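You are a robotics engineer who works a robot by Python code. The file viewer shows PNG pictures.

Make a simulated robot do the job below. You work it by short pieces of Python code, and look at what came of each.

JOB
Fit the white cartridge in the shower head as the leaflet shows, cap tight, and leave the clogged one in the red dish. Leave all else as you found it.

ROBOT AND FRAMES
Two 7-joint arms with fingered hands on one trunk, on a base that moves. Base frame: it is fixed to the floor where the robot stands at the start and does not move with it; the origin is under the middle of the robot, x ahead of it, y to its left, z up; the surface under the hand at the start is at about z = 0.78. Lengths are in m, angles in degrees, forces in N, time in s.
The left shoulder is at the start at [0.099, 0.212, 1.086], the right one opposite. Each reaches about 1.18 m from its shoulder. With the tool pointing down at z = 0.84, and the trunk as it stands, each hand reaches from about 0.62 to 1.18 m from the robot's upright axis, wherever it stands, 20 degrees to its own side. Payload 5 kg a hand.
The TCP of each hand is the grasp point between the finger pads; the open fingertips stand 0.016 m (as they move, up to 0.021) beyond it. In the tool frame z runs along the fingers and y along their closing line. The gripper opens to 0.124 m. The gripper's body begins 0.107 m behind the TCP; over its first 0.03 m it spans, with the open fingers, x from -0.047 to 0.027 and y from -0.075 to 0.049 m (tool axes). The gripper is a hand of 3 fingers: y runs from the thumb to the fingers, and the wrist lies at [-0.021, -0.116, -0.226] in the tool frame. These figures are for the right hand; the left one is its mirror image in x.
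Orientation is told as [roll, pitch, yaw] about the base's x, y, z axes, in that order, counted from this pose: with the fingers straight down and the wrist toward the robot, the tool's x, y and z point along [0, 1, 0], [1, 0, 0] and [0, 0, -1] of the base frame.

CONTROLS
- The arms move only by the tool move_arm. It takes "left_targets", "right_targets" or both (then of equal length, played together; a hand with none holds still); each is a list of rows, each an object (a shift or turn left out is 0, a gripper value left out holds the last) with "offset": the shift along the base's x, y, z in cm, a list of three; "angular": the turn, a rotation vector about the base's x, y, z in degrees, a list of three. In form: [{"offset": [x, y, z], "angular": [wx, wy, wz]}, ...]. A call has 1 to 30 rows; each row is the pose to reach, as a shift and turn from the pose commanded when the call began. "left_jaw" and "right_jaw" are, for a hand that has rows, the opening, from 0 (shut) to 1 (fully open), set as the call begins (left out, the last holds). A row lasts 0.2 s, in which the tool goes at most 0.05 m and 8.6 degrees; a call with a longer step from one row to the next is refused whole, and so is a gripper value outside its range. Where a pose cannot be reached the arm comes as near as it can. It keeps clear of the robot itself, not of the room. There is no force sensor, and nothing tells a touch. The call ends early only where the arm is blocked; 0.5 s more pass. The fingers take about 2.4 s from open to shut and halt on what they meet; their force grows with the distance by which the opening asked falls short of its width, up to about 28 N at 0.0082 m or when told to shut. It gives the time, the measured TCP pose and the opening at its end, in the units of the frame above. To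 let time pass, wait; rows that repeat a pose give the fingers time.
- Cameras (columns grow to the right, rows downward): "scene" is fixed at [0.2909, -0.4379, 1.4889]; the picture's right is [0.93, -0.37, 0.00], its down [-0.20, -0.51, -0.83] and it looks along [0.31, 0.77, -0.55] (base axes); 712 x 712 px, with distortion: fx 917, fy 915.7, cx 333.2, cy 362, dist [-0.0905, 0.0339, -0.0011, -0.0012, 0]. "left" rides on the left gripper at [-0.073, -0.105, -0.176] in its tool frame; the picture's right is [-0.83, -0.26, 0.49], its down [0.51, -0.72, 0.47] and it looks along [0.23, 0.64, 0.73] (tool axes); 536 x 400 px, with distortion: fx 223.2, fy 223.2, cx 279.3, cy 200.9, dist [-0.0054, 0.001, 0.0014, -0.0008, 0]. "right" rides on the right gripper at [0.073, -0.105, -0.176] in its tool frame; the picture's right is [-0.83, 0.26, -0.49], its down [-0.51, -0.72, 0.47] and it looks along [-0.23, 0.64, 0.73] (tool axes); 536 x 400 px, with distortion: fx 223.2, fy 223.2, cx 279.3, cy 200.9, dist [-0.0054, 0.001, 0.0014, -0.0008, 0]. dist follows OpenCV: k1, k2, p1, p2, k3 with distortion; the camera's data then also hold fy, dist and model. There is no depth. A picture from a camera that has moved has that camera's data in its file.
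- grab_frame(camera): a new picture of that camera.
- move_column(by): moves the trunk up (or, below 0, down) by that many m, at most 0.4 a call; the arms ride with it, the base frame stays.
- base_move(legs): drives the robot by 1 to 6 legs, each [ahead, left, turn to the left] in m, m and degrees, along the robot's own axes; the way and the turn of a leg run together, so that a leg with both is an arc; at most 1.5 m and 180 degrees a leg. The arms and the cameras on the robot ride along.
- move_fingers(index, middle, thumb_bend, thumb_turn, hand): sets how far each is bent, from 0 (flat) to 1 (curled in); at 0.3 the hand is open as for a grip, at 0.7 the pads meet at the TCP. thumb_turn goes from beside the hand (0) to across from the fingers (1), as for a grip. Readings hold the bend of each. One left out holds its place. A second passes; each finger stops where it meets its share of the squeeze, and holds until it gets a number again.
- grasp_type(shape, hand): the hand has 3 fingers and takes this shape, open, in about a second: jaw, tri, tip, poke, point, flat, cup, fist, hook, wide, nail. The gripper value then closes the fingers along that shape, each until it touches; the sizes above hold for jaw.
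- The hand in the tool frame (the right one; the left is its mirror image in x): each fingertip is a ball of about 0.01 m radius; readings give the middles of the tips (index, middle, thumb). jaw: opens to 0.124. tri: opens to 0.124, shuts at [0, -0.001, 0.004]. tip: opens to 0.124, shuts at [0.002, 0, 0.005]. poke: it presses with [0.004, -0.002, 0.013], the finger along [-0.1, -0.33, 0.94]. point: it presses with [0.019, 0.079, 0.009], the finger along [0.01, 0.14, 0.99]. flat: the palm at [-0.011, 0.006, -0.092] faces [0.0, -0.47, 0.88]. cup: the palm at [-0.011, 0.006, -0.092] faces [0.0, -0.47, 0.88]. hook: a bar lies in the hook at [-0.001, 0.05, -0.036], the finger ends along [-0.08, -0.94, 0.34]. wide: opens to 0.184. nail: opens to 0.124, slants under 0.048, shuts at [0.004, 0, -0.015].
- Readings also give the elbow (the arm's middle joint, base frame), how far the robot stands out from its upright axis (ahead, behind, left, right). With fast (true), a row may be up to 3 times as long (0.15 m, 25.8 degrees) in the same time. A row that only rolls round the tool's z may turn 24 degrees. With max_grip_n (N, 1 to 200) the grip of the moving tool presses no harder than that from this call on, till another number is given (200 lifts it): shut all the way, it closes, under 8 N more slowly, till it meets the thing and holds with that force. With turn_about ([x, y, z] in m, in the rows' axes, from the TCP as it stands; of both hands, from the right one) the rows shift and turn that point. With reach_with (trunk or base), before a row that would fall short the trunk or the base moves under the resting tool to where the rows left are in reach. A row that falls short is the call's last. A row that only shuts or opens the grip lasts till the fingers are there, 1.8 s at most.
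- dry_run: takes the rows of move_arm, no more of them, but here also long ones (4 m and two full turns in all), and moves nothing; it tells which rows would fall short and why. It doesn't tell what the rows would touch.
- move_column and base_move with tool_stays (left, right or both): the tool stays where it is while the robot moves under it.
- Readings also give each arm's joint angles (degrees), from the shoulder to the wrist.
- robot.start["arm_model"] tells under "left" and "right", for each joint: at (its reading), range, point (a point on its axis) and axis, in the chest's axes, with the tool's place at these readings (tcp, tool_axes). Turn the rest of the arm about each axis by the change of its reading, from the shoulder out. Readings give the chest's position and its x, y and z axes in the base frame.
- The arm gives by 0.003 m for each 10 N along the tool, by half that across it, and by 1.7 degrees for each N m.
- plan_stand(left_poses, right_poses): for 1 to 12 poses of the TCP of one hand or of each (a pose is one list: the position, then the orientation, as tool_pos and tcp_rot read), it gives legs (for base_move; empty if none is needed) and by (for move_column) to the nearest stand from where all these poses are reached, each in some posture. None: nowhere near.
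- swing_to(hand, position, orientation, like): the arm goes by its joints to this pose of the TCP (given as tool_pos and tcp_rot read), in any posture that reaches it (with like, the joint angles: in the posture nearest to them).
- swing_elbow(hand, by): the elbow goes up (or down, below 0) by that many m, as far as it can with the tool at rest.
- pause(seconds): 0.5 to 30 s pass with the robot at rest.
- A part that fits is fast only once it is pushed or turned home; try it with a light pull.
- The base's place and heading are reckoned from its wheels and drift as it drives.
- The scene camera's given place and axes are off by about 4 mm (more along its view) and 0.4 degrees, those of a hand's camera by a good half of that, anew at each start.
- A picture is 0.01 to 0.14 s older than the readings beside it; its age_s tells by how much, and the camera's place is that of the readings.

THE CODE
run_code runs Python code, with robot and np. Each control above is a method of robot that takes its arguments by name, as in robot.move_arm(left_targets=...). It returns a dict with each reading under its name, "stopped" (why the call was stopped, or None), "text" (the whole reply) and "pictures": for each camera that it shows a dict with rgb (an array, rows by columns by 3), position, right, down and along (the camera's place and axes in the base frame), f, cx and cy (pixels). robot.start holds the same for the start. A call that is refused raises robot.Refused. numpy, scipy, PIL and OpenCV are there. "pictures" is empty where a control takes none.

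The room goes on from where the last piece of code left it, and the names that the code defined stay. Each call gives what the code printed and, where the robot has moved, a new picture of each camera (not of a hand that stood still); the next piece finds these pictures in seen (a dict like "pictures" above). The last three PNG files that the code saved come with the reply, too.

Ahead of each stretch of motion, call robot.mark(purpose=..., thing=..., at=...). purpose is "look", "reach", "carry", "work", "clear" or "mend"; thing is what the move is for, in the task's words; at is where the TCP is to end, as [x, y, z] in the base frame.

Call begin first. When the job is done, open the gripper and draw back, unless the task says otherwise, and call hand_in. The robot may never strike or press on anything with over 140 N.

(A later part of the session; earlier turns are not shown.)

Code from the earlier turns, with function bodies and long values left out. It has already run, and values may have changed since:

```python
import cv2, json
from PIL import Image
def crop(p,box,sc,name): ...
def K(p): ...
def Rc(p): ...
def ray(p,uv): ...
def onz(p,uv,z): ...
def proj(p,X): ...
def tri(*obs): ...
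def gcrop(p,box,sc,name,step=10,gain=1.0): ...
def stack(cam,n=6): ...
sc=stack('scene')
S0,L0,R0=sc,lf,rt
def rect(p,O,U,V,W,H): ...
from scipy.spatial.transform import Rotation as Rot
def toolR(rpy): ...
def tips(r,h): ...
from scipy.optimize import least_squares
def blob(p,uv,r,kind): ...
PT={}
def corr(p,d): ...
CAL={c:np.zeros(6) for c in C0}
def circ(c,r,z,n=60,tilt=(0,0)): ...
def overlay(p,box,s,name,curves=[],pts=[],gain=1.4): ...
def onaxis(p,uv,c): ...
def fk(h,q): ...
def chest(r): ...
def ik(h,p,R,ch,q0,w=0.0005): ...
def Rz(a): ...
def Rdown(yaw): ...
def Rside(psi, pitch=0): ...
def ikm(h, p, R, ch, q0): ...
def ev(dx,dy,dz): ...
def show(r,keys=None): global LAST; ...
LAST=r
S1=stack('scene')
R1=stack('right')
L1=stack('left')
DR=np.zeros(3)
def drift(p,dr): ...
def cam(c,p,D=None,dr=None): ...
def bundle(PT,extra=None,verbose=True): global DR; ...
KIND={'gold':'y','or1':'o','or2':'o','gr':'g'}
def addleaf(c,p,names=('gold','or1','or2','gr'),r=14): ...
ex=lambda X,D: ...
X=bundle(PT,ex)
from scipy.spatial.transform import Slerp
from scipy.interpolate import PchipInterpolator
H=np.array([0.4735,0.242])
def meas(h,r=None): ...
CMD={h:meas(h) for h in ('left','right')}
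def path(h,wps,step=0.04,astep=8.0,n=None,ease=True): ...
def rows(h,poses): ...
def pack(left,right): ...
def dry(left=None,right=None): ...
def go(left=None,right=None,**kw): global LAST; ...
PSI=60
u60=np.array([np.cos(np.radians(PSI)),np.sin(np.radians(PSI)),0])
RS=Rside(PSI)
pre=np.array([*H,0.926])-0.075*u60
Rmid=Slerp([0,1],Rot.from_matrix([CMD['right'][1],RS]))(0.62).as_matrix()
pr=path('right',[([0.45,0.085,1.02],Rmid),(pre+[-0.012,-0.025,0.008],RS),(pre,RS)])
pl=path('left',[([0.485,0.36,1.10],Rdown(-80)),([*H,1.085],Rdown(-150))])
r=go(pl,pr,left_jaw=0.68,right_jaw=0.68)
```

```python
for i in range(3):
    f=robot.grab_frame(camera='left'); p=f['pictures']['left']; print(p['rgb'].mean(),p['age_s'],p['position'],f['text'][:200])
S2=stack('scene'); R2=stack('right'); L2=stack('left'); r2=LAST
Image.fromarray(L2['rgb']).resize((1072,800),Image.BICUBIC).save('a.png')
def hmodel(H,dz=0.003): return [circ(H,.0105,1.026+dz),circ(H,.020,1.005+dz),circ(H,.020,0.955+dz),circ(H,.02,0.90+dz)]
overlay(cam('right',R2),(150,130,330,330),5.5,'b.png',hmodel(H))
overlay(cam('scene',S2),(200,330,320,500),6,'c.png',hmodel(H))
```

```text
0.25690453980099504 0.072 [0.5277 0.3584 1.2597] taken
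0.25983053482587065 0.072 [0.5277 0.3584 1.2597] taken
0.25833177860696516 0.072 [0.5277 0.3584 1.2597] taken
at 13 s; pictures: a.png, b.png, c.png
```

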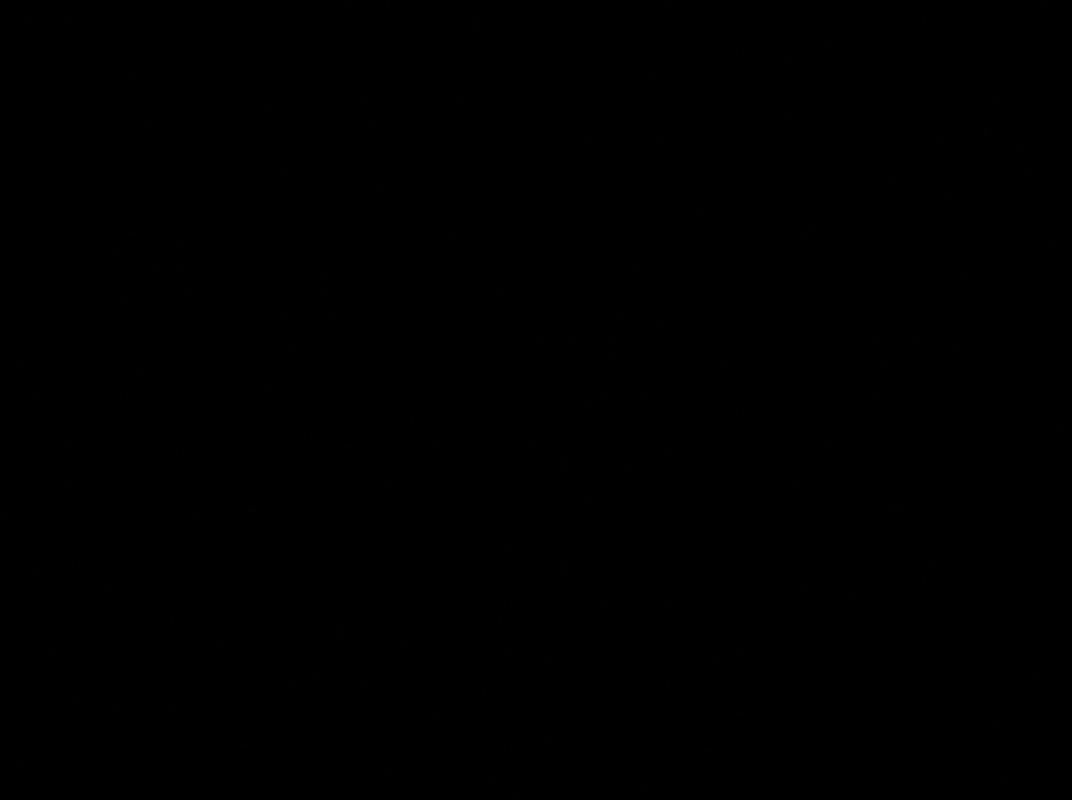

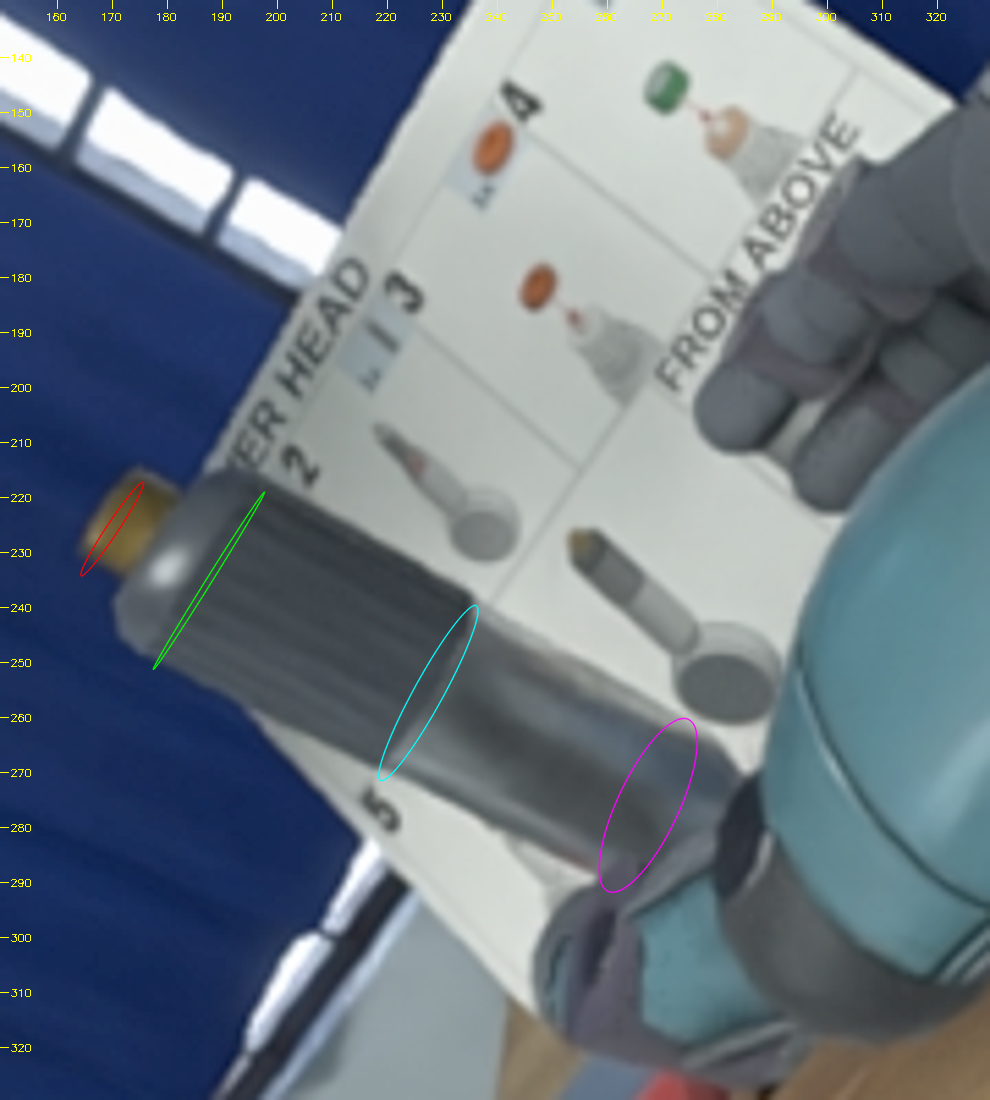

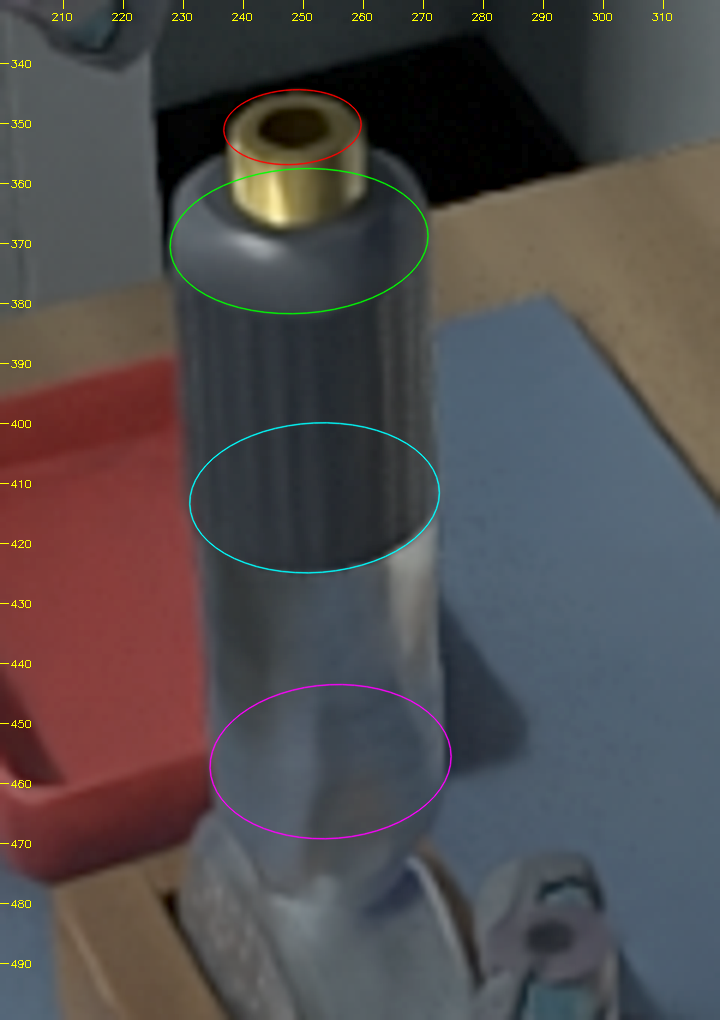

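```python
addleaf('right',R2,('or1','or2','gr'),r=9)
PT['brass'].append(('right',R2,(169.3,223.8),.7))
X=bundle(PT,ex,verbose=False); print(CAL,DR,X['brass'],X['wt'],X['s1'],X['s2'],X['s3'],X['m1'])
def lat(q,c):
    d=np.array(c[:2])-q['position'][:2]; d/=np.linalg.norm(d); return np.array([d[1],-d[0],0]),np.array([d[0],d[1],0])
def upright(q,c,z0,z1,w=0.04,ppm=8):
    e,_=lat(q,c); a=np.arange(-w,w,0.001/ppm); z=np.arange(z1,z0,-0.001/ppm); A,Z=np.meshgrid(a,z)
    P=np.array([c[0],c[1],0])+A.reshape(-1,1)*e+Z.reshape(-1,1)*[0,0,1]
    y=(P-q['position'])@Rc(q).T; aa,b=y[:,0]/y[:,2],y[:,1]/y[:,2]; k=q['dist']; r2=aa*aa+b*b; g=1+k[0]*r2+k[1]*r2*r2
    uu=q['f']*(aa*g+2*k[2]*aa*b+k[3]*(r2+2*aa*aa))+q['cx']; vv=q['fy']*(b*g+k[2]*(r2+2*b*b)+2*k[3]*aa*b)+q['cy']
    return cv2.remap(q['rgb'],uu.reshape(A.shape).astype(np.float32),vv.reshape(A.shape).astype(np.float32),cv2.INTER_CUBIC),a,z
def views(qs,c,z0,z1,name,w=0.04,ppm=8,gain=1.5,marks=()):
    ims=[]
    for q in qs:
        im,a,z=upright(q,c,z0,z1,w,ppm); im=(255*(im/255.)**(1/gain)).astype(np.uint8).copy(); Hh,Ww=im.shape[:2]
        for m in range(-int(w*1000)//5*5,int(w*1000)+1,5):
            x=int((m+w*1000)*ppm); cv2.line(im,(x,0),(x,8),(255,255,0),1); cv2.line(im,(x,Hh-8),(x,Hh),(255,255,0),1)
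            if m%10==0: cv2.putText(im,str(m),(x-10,20),0,.4,(255,255,0),1)
        for zz in range(int(z0*200)*5+5,int(z1*1000),5):
            y=int((z1*1000-zz)*ppm); cv2.line(im,(0,y),(8,y),(255,255,0),1)
            if zz%10==0: cv2.putText(im,str(zz),(10,y+4),0,.4,(255,255,0),1)
        for m in (0,)+tuple(marks)+tuple(-x for x in marks):
            x=int(round((m+w*1000)*ppm))
            for y in range(25,Hh,24): cv2.line(im,(x,y),(x,y+4),(255,0,0),1)
        ims.append(im)
    Image.fromarray(np.hstack(ims)).save(name)
def edges(q,c,za,zb,rad,win=0.004):
    im,a,z=upright(q,c,za,zb,rad+win+0.003,10); pr_=im.astype(float).mean(0)
    g=np.linalg.norm(np.gradient(pr_,axis=0),axis=1); out=[]
    for s in (-1,1):
        m=np.abs(a-s*rad)<win; i=np.argmax(np.where(m,g,0)); k=(np.abs(a-a[i])<0.0012); ww=np.clip(g[k]-0.5*g[i],0,None); out.append((a[k]*ww).sum()/ww.sum())
    return np.array(out)
def axisfit(qs,c,zr,rad,win=0.004):
    A=[];b=[]
    for q,(za,zb) in zip(qs,zr):
        e=edges(q,c,za,zb,rad,win); A.append(lat(q,c)[0][:2]); b.append(e.mean()); print('  edges mm',np.round(e*1000,2),'mid',round(e.mean()*1000,2),'dia',round((e[1]-e[0])*1000,2))
    return np.array(c[:2])+np.linalg.lstsq(np.array(A),np.array(b),rcond=None)[0]
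qs=[cam('scene',S2),cam('right',R2)]
print(axisfit(qs,H,[(0.975,1.0)]*2,0.02)); print(axisfit(qs,H,[(0.91,0.945)]*2,0.02))
views(qs,H,0.87,1.05,'a.png',ppm=6,marks=(20,))
```

```text
or1 [247.5 183.1] [247.4 181.8]
or2 [239.2 157.9] [239.3 156.4]
gr [271.2 147.6] [271.2 146. ]
{'scene': array([-0.0012,  0.0005, -0.0052,  0.0058,  0.0005,  0.0017]), 'left': array([ 0.0004, -0.0019, -0.0018, -0.002 , -0.0014,  0.0026]), 'right': array([-0.0004,  0.0011,  0.0016,  0.0018,  0.0011,  0.0016])} [-0.0005 -0.0034  0.0009] [0.4736 0.2405 1.0289] [0.5502 0.1181 0.9004] [0.4353 0.2969 0.8406] [0.4434 0.1823 0.841 ] [0.5089 0.187  0.8411] [0.6041 0.5109 0.7879]
  edges mm [-20.19  19.65] mid -0.27 dia 39.84
  edges mm [-22.72  22.14] mid -0.29 dia 44.86
[0.4733 0.2422]
  edges mm [-20.04  18.66] mid -0.69 dia 38.71
  edges mm [-18.89  20.1 ] mid 0.61 dia 38.99
[0.4723 0.2404]
at 13 s; pictures: a.png
```

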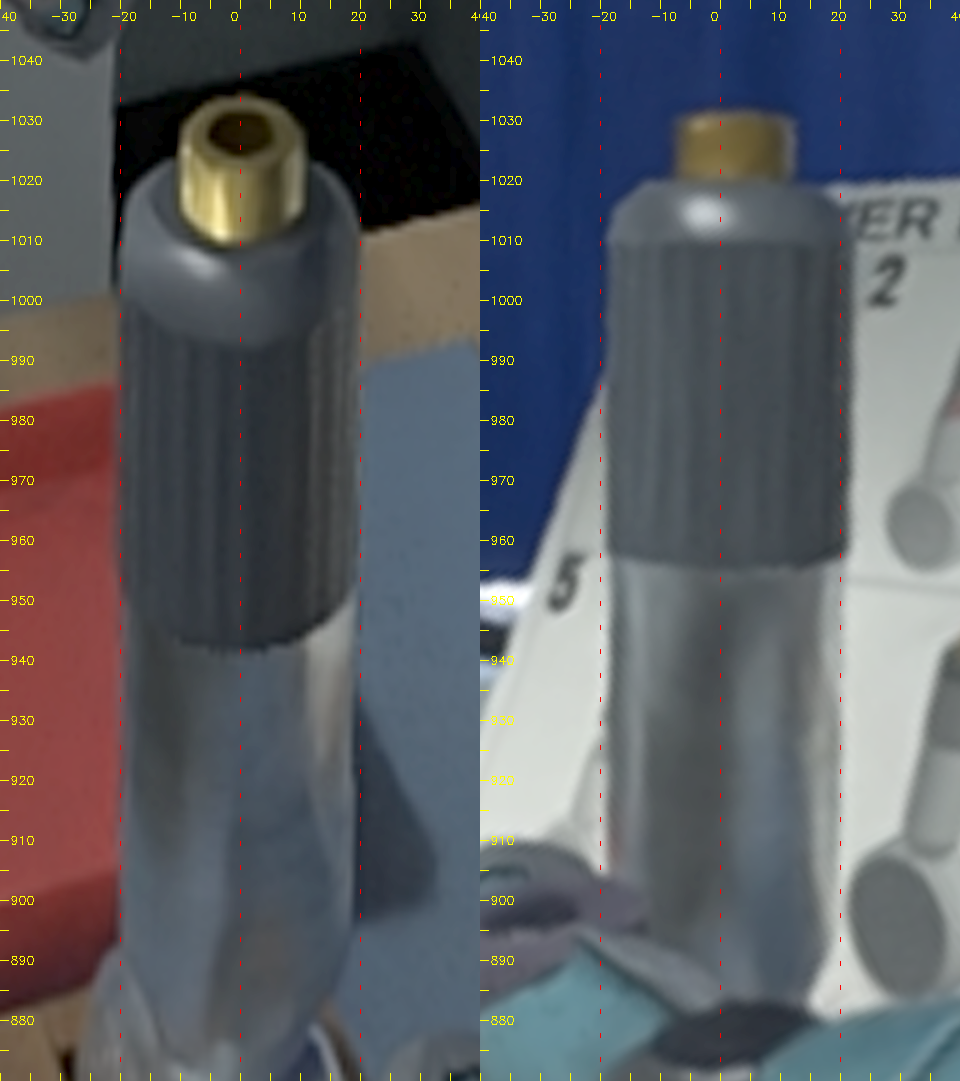

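```python
H=np.array([0.4724,0.240])
def sync(h): CMD[h]=(meas(h)[0],CMD[h][1])
sync('left'); sync('right')
OFFC=np.array([0.002,0.001,0])
def cappose(yaw,z,c=None,off=None):
    c=H if c is None else c; off=OFFC if off is None else off
    R=Rdown(yaw); return (np.array([c[0],c[1],z])-R@np.array([off[0],off[1],0]),R)
robot.mark(purpose='reach',thing='shower head handle and cap',at=[*H,0.926])
pr=path('right',[(np.array([*H,0.927]),RS)],step=0.022)
pl=path('left',[cappose(-150,0.989)],step=0.026)
r=go(pl,pr)
r=go(None,[CMD['right']],right_jaw=0)
print(r['right_fingertips'],r['right_bend'])
S3=stack('scene',4); R3=stack('right',4)
views([cam('scene',S3),cam('right',R3)],H,0.87,1.05,'a.png',w=0.06,ppm=5,marks=(20,))
```

```text
left pos [0.4718 0.2441 0.9888] rot [0.0, -0.2, -149.9] err mm [-0.5  1.9 -0.2] deg [-0.1  0.2  0.1] gap 0.0851 q [96.4, 40.9, -74.2, 89.1, 114.4, -101.9, -98.3]
right pos [0.4733 0.2408 0.9271] rot [89.9, -0.1, -30.0] err mm [0.9 0.8 0.1] deg [-0.1 -0.  -0. ] gap 0.0826 q [23.7, 5.5, -36.1, 109.9, -36.0, -22.6, 128.9]
t 14.0 stopped None
right pos [0.4735 0.2409 0.9271] rot [89.9, -0.1, -30.0] err mm [1.1 0.9 0.1] deg [-0.1 -0.  -0. ] gap 0.0274 q [23.7, 5.5, -36.1, 109.9, -36.0, -22.7, 128.9]
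t 16.7 stopped None
[[0.008, 0.0222, 0.0051], [-0.0158, 0.0232, 0.0048], [-0.0007, -0.0295, 0.0029]] [0.62, 0.62, 0.58, 1.0]
at 17 s; pictures: scene, right, left, a.png
```

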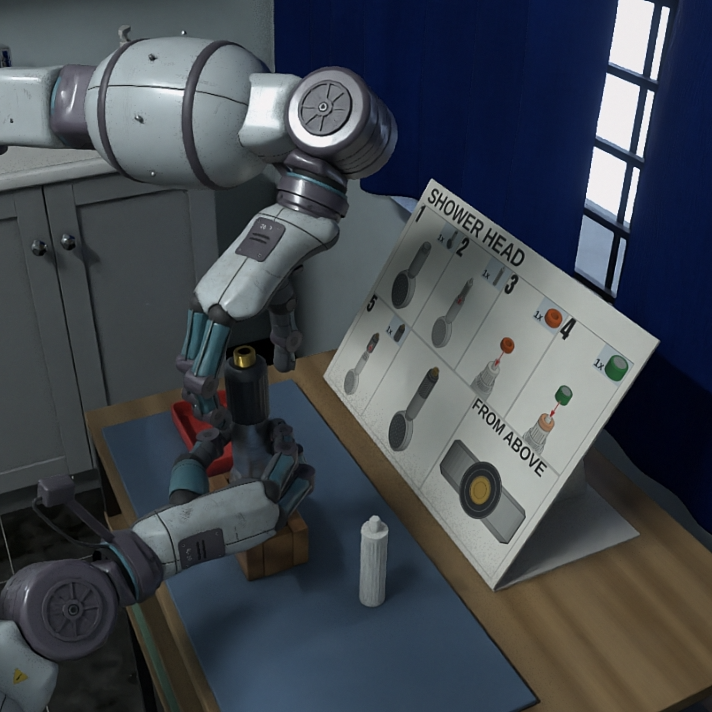

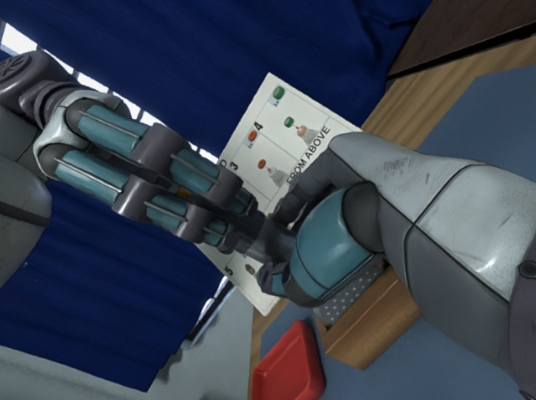

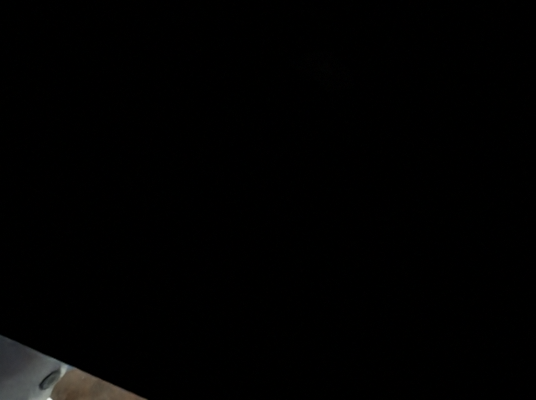

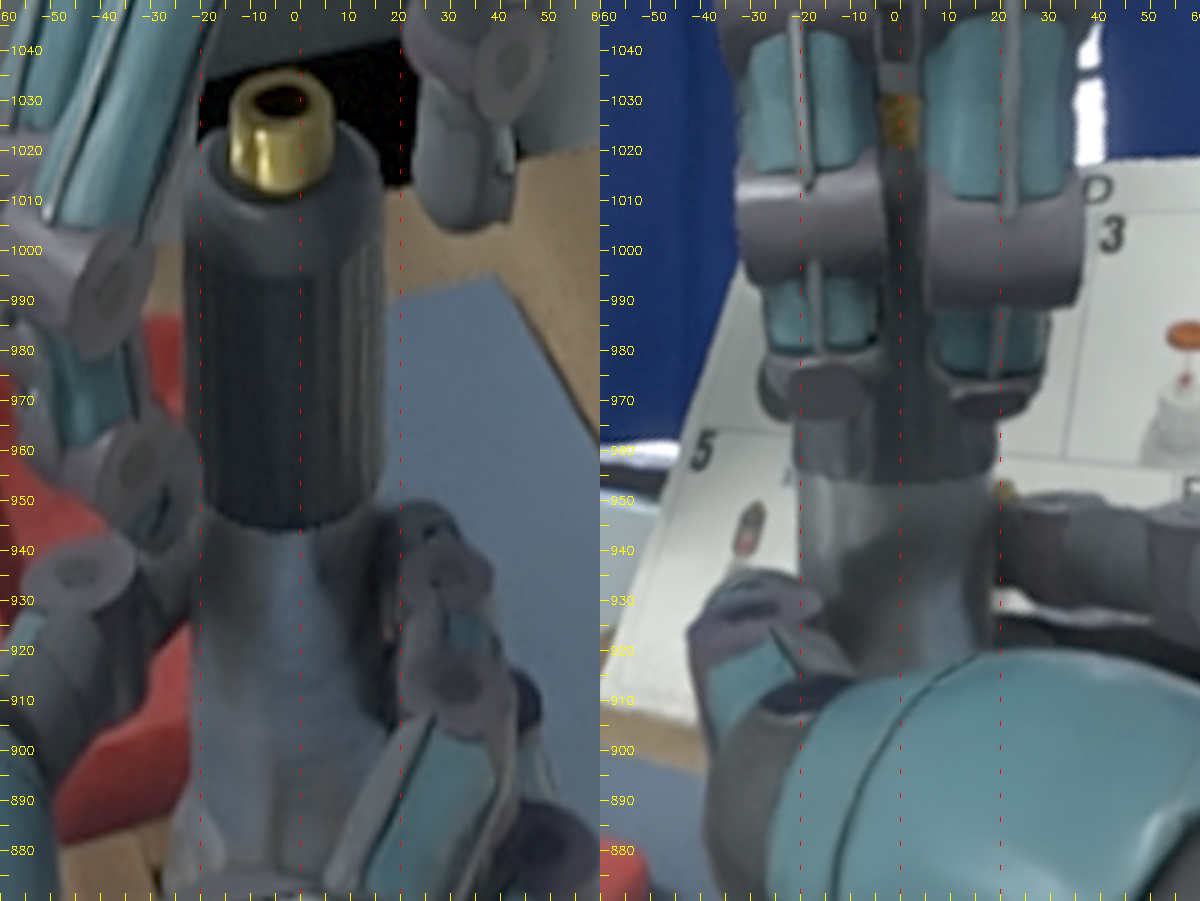

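```python
qs=[cam('scene',S3),cam('right',R3)]
print(edges(qs[0],H,1.018,1.026,.0105,.005)*1000,edges(qs[0],H,.975,1.0,.02,.005)*1000,edges(qs[0],H,.95,.96,.02,.005)*1000,edges(qs[1],H,.945,.96,.02,.005)*1000)
a=np.hstack([S0['rgb'][450:600,190:330],S3['rgb'][450:600,190:330]])
gcrop(a,(0,0,280,150),5,'a.png',gain=1.7)
def shift(p,q,box):
    x0,y0,x1,y1=box; g=lambda p:cv2.cvtColor(p['rgb'],cv2.COLOR_RGB2GRAY).astype(np.float32)[y0:y1,x0:x1]
    M=np.eye(2,3,dtype=np.float32); cc,M=cv2.findTransformECC(g(p),g(q),M,cv2.MOTION_TRANSLATION); return M[:,2],round(cc,3)
print(shift(S0,S3,(240,555,315,590)),shift(S0,S3,(350,505,395,615)))
```

```text
[-13.7234   6.4595] [-23.4328  16.9331] [-19.5413  15.7017] [-20.8676  19.0907]
(array([0.7502, 2.9132], dtype=float32), 0.494) (array([ 0.5652, -0.0567], dtype=float32), 0.952)
at 17 s; pictures: a.png
```

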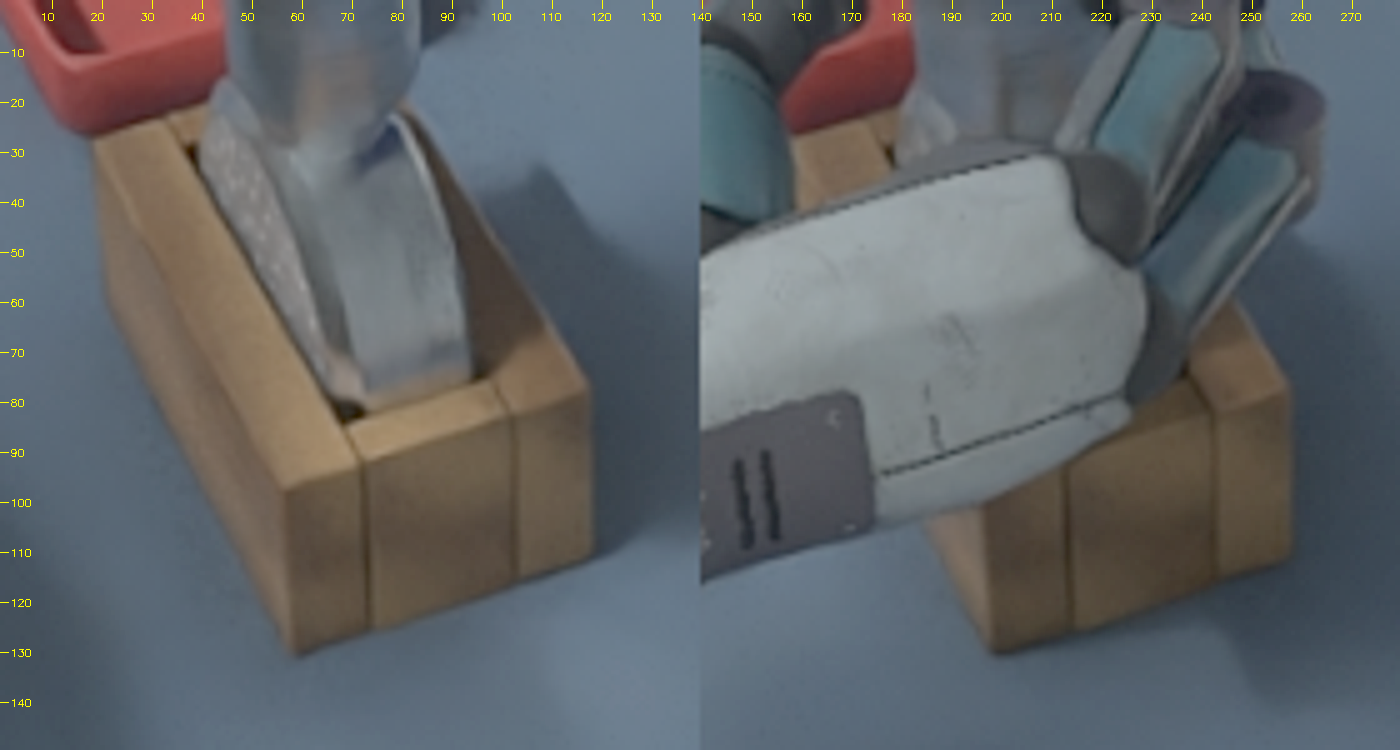

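```python
robot.mark(purpose='reach',thing='cap',at=[*H,0.989])
sync('left')
pR=(CMD['right'][0]+[0.0018,0,0],RS)
r=go([cappose(-150,0.989)]*7,[pR]*7,left_jaw=0)
print(r['left_fingertips'],r['left_bend'],r['right_fingertips'])
S4=stack('scene',4); R4=stack('right',4)
qs=[cam('scene',S4),cam('right',R4)]
print(edges(qs[0],H,1.018,1.026,.0105,.005)*1000,edges(qs[1],H,.945,.96,.02,.005)*1000)
views(qs,H,0.89,1.05,'a.png',w=0.06,ppm=5,marks=(20,))
```

```text
left pos [0.4713 0.2417 0.989 ] rot [0.1, -0.1, -150.0] err mm [-1.  -0.5  0. ] deg [-0.1  0.   0. ] gap 0.0383 q [96.4, 40.7, -74.2, 89.1, 114.4, -101.8, -98.1]
right pos [0.4755 0.2413 0.9259] rot [89.9, -0.1, -30.0] err mm [ 1.3  1.3 -1.1] deg [-0.1 -0.  -0. ] gap 0.0272 q [23.8, 5.5, -36.0, 109.7, -35.9, -22.6, 128.9]
t 18.6 stopped None
[[-0.007, 0.0284, 0.0053], [0.0156, 0.0262, 0.0045], [-0.0004, -0.0317, 0.0036]] [0.57, 0.59, 0.56, 1.0] [[0.0094, 0.0205, 0.0052], [-0.016, 0.0216, 0.0053], [0.0013, -0.0283, 0.0027]]
[-12.0766   7.7062] [-21.4504  18.1727]
at 19 s; pictures: scene, left, a.png
```

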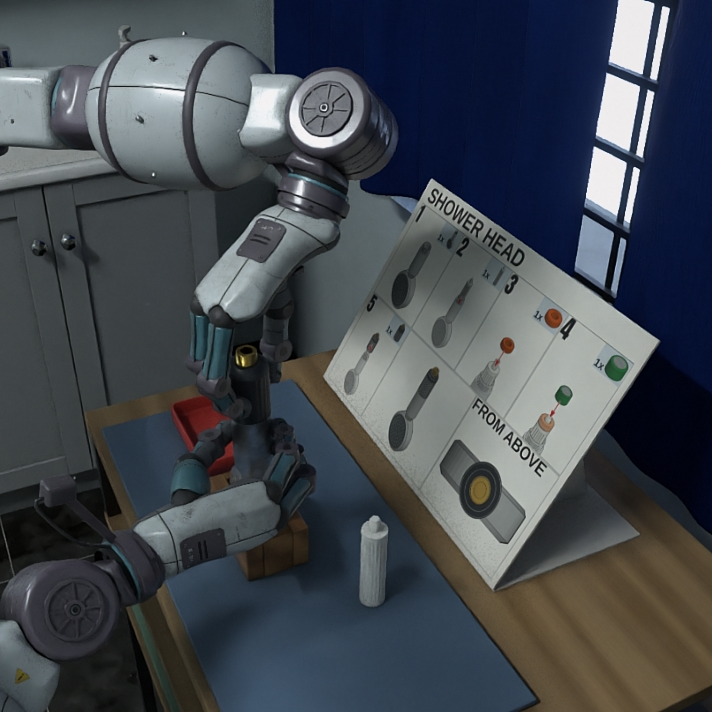

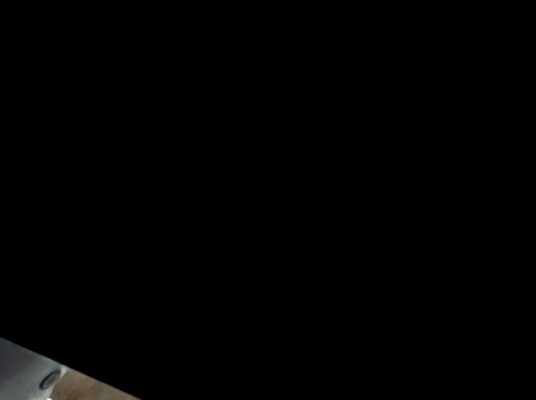

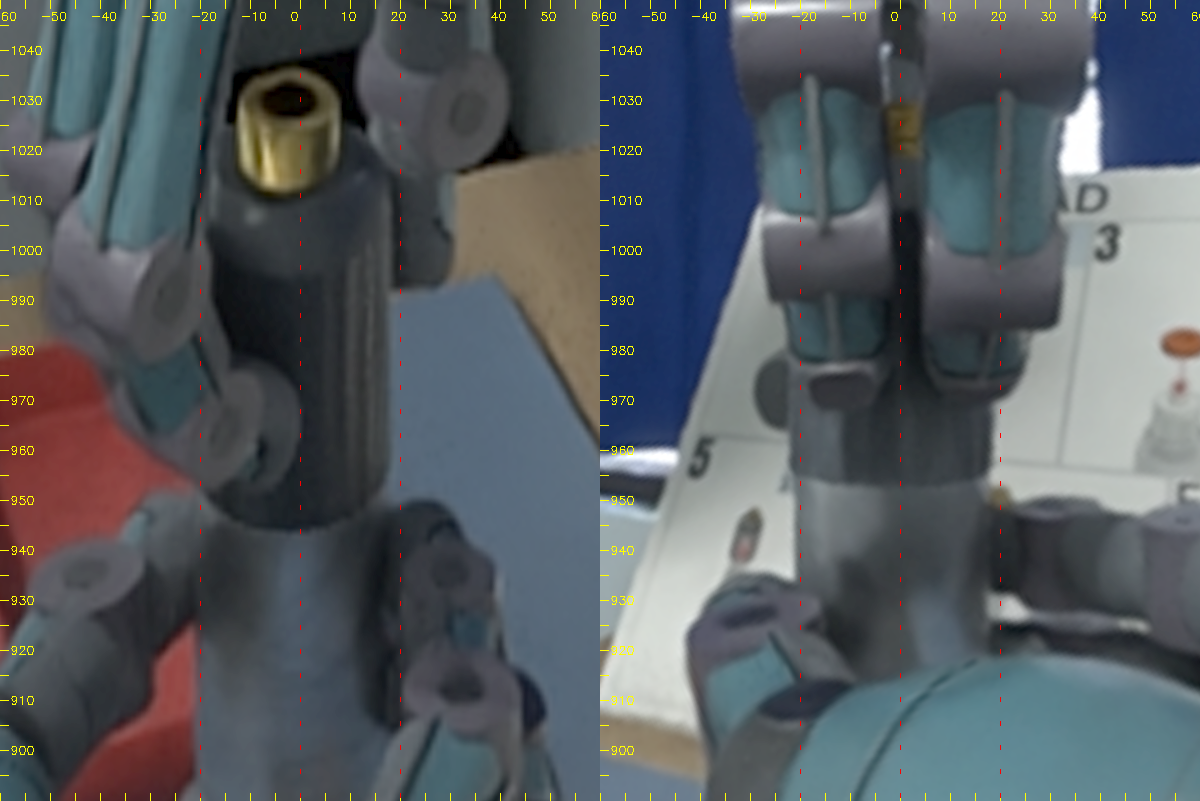

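```python
OFFC=np.array([0.0015,0.0005,0]); HC=np.array([0.4720,0.2408])
def turn(y0,y1,z0,z1,c=None,off=None,rate=8.0,slow=2):
    n=int(np.ceil(abs(y1-y0)/rate))+1; w=np.ones(n); w[0]=0.4; w[-1]=0.6
    if slow>1: w[1]=0.7; w=np.r_[w[:-1],1,w[-1]]
    u=np.cumsum(w)/w.sum()
    return [cappose(y0+(y1-y0)*t,z0+(z1-z0)*t,HC if c is None else c,off) for t in u]
pl=turn(-150,50,0.989,0.9905)
d=dry(pl)
if 'every row' in d['text']:
    robot.mark(purpose='work',thing='cap',at=[*HC,0.9905])
    r=go(pl); print(r['left_fingertips'],r['right_fingertips'],r['right_tool_pos'],r['right_tcp_rot'])
    S5=stack('scene',4); R5=stack('right',4)
    qs=[cam('scene',S5),cam('right',R5)]
    views(qs,H,0.89,1.05,'a.png',w=0.06,ppm=5,marks=(20,))
```

```text
27 0 left hand would fall short: row 25, 26, 27 (row 25: joint 6, 7 at its end (1 is at the shoulder); short by 0.0 m and 83.0 degrees; another posture of the arm reaches the last pose; with reach_with the robot looks for a place from which the rows are in reach)
left fingertips at the last pose, as now bent (base frame): [[0.496, 0.254, 0.985], [0.479, 0.269, 0.986], [0.454, 0.215, 0.987]]
at 19 s; pictures: scene
```

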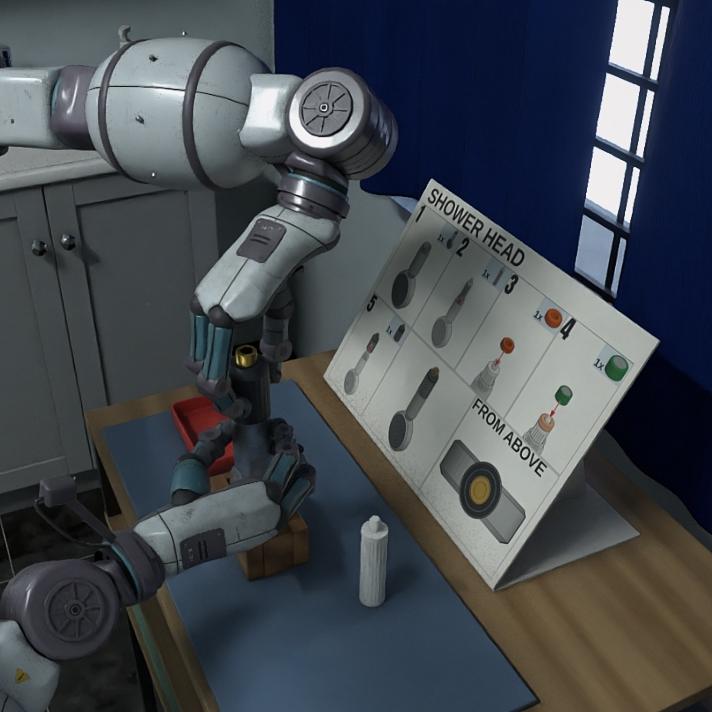

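```python
def rows(h,poses):
    p0,R0_=CMD[h]; out=[]; prev=np.zeros(3)
    for p,R in poses:
        v=np.degrees(Rot.from_matrix(R@R0_.T).as_rotvec()); n=np.linalg.norm(v)
        if n>1e-6:
            v2=v*(n-360)/n
            if np.linalg.norm(v2-prev)<np.linalg.norm(v-prev): v=v2
        prev=v; out.append({'offset':((p-p0)*100).tolist(),'angular':v.tolist()})
    return out
d=dry(pl)
if 'every row' in d['text']:
    robot.mark(purpose='work',thing='cap',at=[*HC,0.9905])
    r=go(pl); print(r['left_fingertips'],r['right_fingertips'],r['right_tool_pos'],r['right_tcp_rot'])
    S5=stack('scene',4); R5=stack('right',4)
    qs=[cam('scene',S5),cam('right',R5)]
    views(qs,H,0.89,1.05,'a.png',w=0.06,ppm=5,marks=(20,))
```

```text
27 0 every row is in reach
left fingertips at the last pose, as now bent (base frame): [[0.496, 0.254, 0.985], [0.479, 0.269, 0.986], [0.454, 0.215, 0.987]]
left pos [0.4728 0.2386 0.9911] rot [-0.3, -0.4, 49.8] err mm [-0.  -0.9  0.6] deg [ 0.1 -0.5 -0.2] gap 0.0262 q [98.8, 42.4, -82.7, 120.5, 47.6, -114.2, 119.4]
t 24.7 stopped None
[[-0.0096, 0.0236, 0.0063], [0.0158, 0.023, 0.0045], [-0.001, -0.0276, 0.0035]] [[0.0094, 0.0205, 0.0052], [-0.0154, 0.0228, 0.0049], [0.0016, -0.0283, 0.0028]] [0.4759, 0.2414, 0.9257] [90.0, 0.3, -30.0]
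at 25 s; pictures: scene, left, a.png
```

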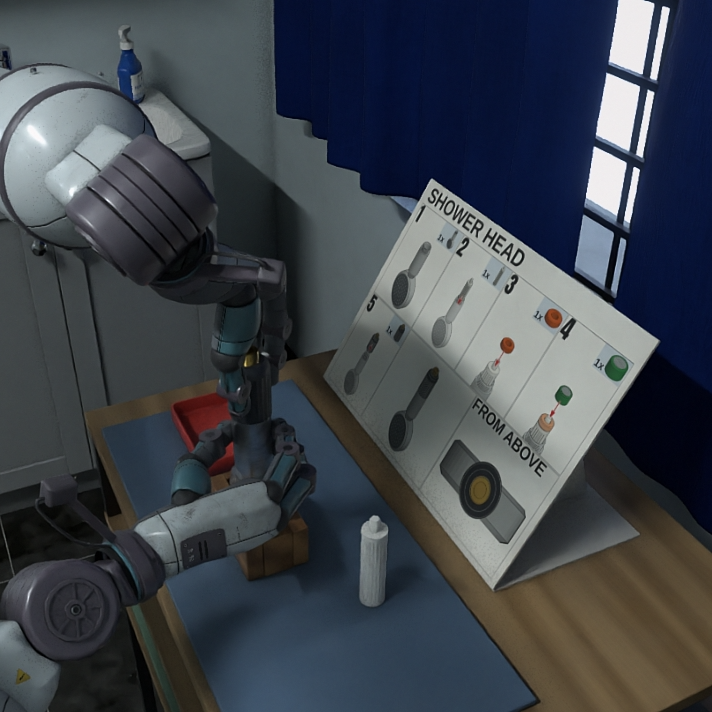

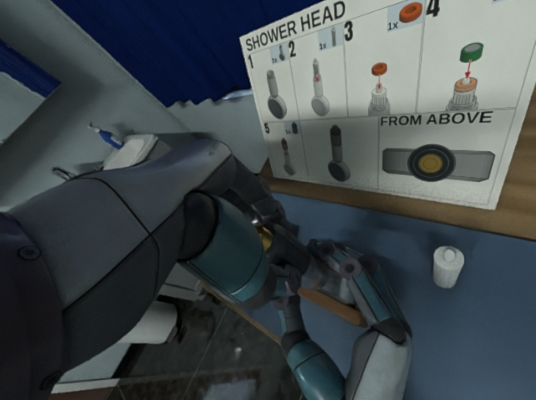

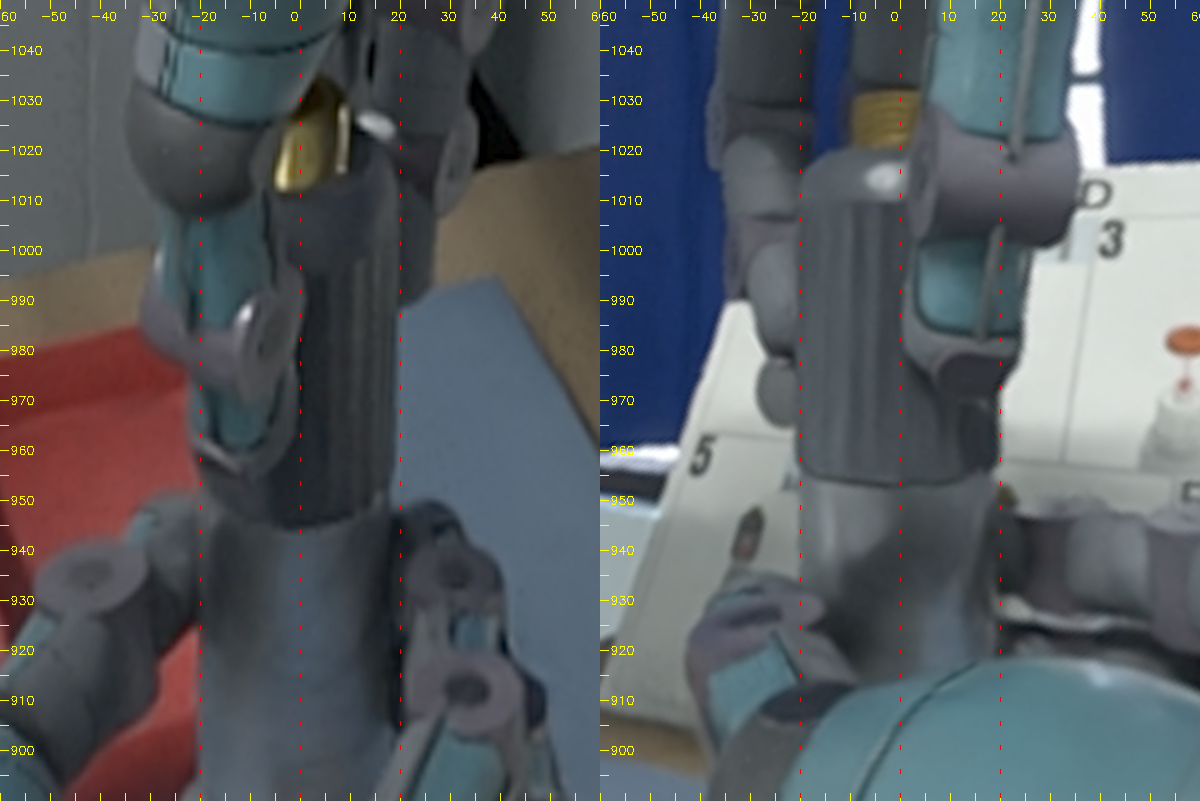

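```python
def fixR(p):
    q=dict(RQ); q['rgb']=p['rgb']; return q
RQ=cam('right',R4)
views([fixR(R3),fixR(R4),fixR(R5)],H,0.94,1.04,'a.png',w=0.025,ppm=10,gain=1.3)
```

```text
at 25 s; pictures: a.png
```

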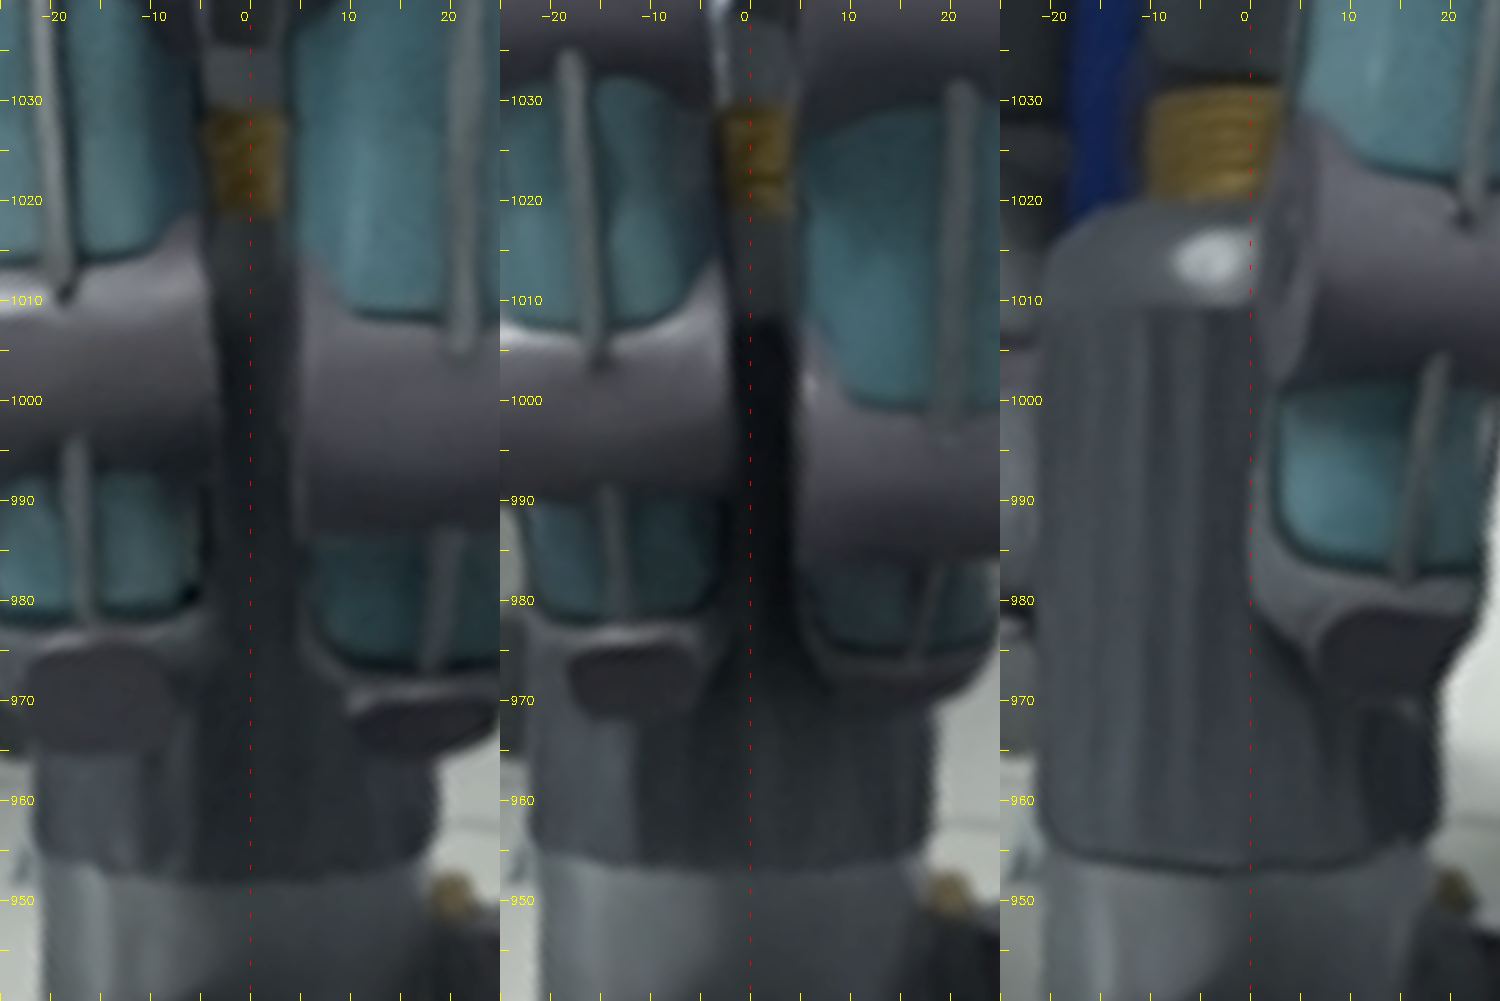

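```python
def roll(p,y0,y1,rate=16):
    n=int(np.ceil(abs(y1-y0)/rate))+1; w=np.ones(n); w[0]=.5; w[-1]=.5; u=np.cumsum(w)/w.sum()
    return [(np.array(p),Rdown(y0+(y1-y0)*t)) for t in u]
def regrip(y0,y1,z,jaw=0.56):
    go([CMD['left']],left_jaw=jaw)
    pl=roll(CMD['left'][0],y0,y1)+[cappose(y1,z,HC)]
    r=go(pl)
    if r['stopped']: return r
    return go([CMD['left']],left_jaw=0)
d=dry(roll(CMD['left'][0],50,-140))
if 'every row' in d['text']:
    robot.mark(purpose='work',thing='cap',at=[*HC,0.9905])
    r=regrip(50,-140,0.9905); print(r['left_fingertips'])
    pl=turn(-140,45,0.9905,0.9925)
    d=dry(pl)
    if 'every row' in d['text'] and not r['stopped']:
        r=go(pl); print(r['left_fingertips'],r['right_fingertips'],r['right_tool_pos'],r['right_tcp_rot'])
        S6=stack('scene',4); R6=stack('right',4)
        views([fixR(R5),fixR(R6)],H,0.94,1.04,'a.png',w=0.03,ppm=10,gain=1.3)
```

```text
13 0 every row is in reach
left fingertips at the last pose, as now bent (base frame): [[0.448, 0.231, 0.985], [0.465, 0.212, 0.986], [0.494, 0.257, 0.987]]
left pos [0.4728 0.2384 0.9911] rot [-0.1, -0.1, 49.9] err mm [-0.  -1.1  0.6] deg [ 0.  -0.1 -0.1] gap 0.0676 q [98.7, 42.4, -82.6, 120.4, 47.9, -114.1, 119.2]
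t 26.4 stopped None
left pos [0.4713 0.2421 0.9919] rot [0.3, 0.1, -139.9] err mm [-0.1 -0.2  1.4] deg [-0.2 -0.3  0.1] gap 0.0676 q [103.3, 44.1, -84.3, 91.1, 120.0, -91.0, -93.1]
t 29.6 stopped None
left pos [0.4712 0.2416 0.9914] rot [0.2, 0.1, -139.9] err mm [-0.2 -0.7  0.9] deg [-0.1 -0.2  0.1] gap 0.0315 q [103.3, 44.1, -84.3, 91.0, 120.0, -91.1, -93.1]
t 31.8 stopped None
[[-0.0085, 0.0257, 0.0052], [0.0157, 0.0248, 0.005], [0.0003, -0.0255, 0.0021]]
26 0 every row is in reach
left fingertips at the last pose, as now bent (base frame): [[0.497, 0.25, 0.988], [0.479, 0.267, 0.988], [0.455, 0.219, 0.99]]
left pos [0.4725 0.2371 0.9926] rot [-0.3, 0.0, 45.1] err mm [-0.2 -2.3  0.1] deg [-0.2 -0.2  0.1] gap 0.0305 q [104.3, 44.0, -89.0, 121.6, 49.8, -108.0, 118.0]
t 37.4 stopped None
[[-0.0089, 0.0256, 0.0047], [0.0164, 0.024, 0.0055], [0.0, -0.0271, 0.0035]] [[0.0085, 0.0208, 0.0042], [-0.0152, 0.0214, 0.0053], [0.0002, -0.0283, 0.0028]] [0.4745, 0.2416, 0.9261] [89.8, 0.1, -30.1]
at 37 s; pictures: scene, left, a.png
```

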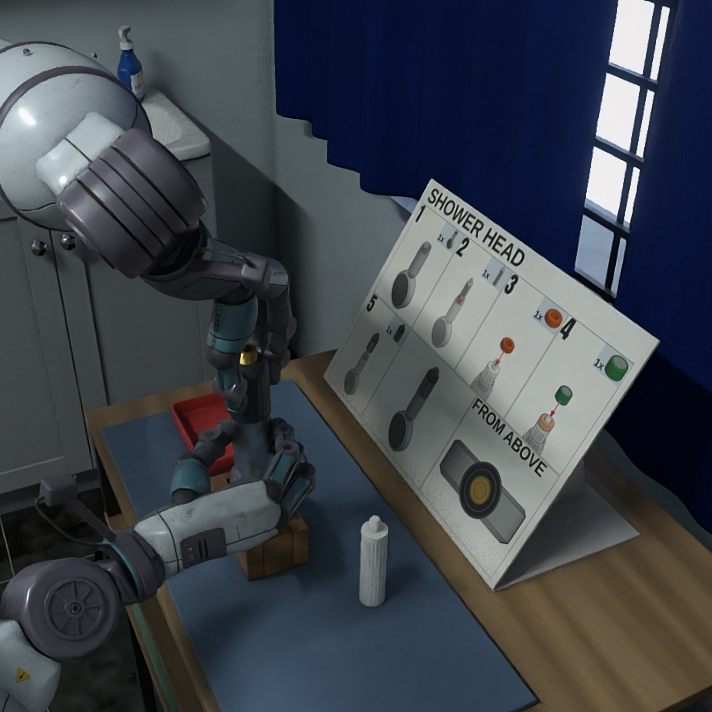

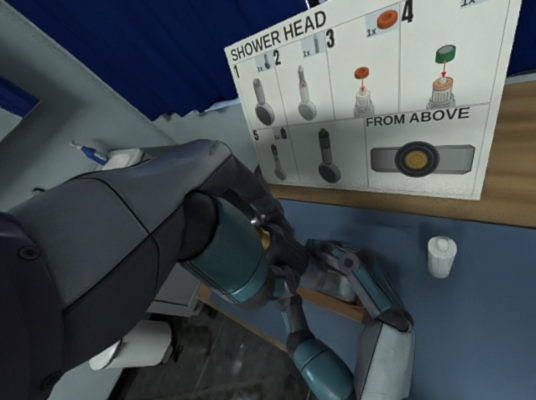

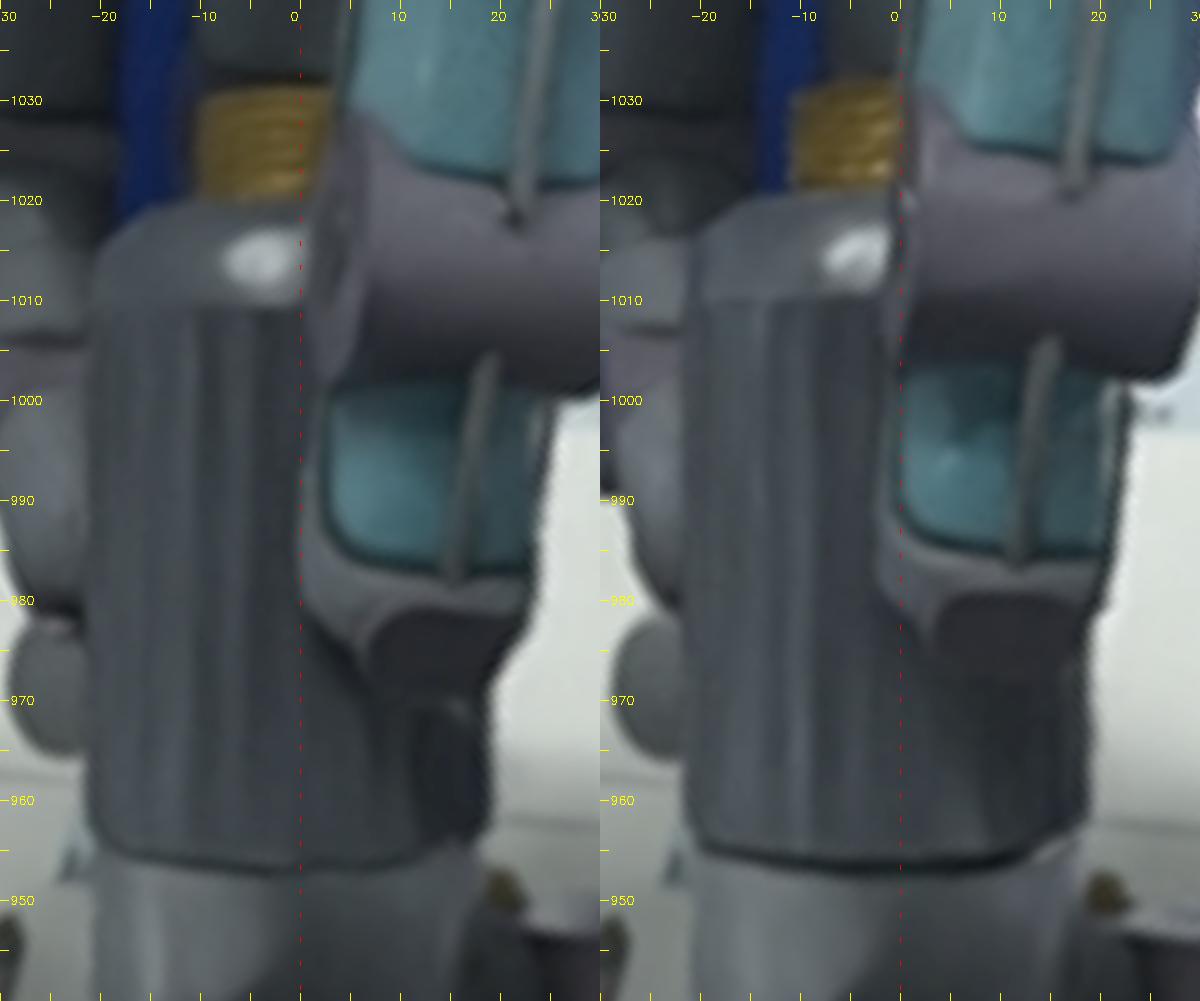

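```python
robot.mark(purpose='work',thing='cap',at=[*HC,0.9975])
r=go([cappose(45,z,HC) for z in (0.995,0.9975)]); print(r['left_fingertips'],r['right_fingertips'],r['right_tool_pos'],r['right_tcp_rot'])
R7=stack('right',4)
views([fixR(R6),fixR(R7)],H,0.94,1.04,'a.png',w=0.03,ppm=10,gain=1.3)
```

```text
left pos [0.4715 0.2376 0.9944] rot [0.0, 0.0, 45.0] err mm [-1.2 -1.8 -3.1] deg [0. 0. 0.] gap 0.0306 q [108.0, 43.8, -92.9, 121.5, 52.0, -106.2, 119.4]
t 38.3 stopped None
[[-0.0086, 0.025, 0.0044], [0.0145, 0.023, 0.0053], [0.0, -0.0271, 0.0035]] [[0.0083, 0.021, 0.0045], [-0.0147, 0.0222, 0.0052], [0.002, -0.0277, 0.0026]] [0.4745, 0.2414, 0.9281] [89.9, 0.0, -30.1]
at 38 s; pictures: scene, a.png
```

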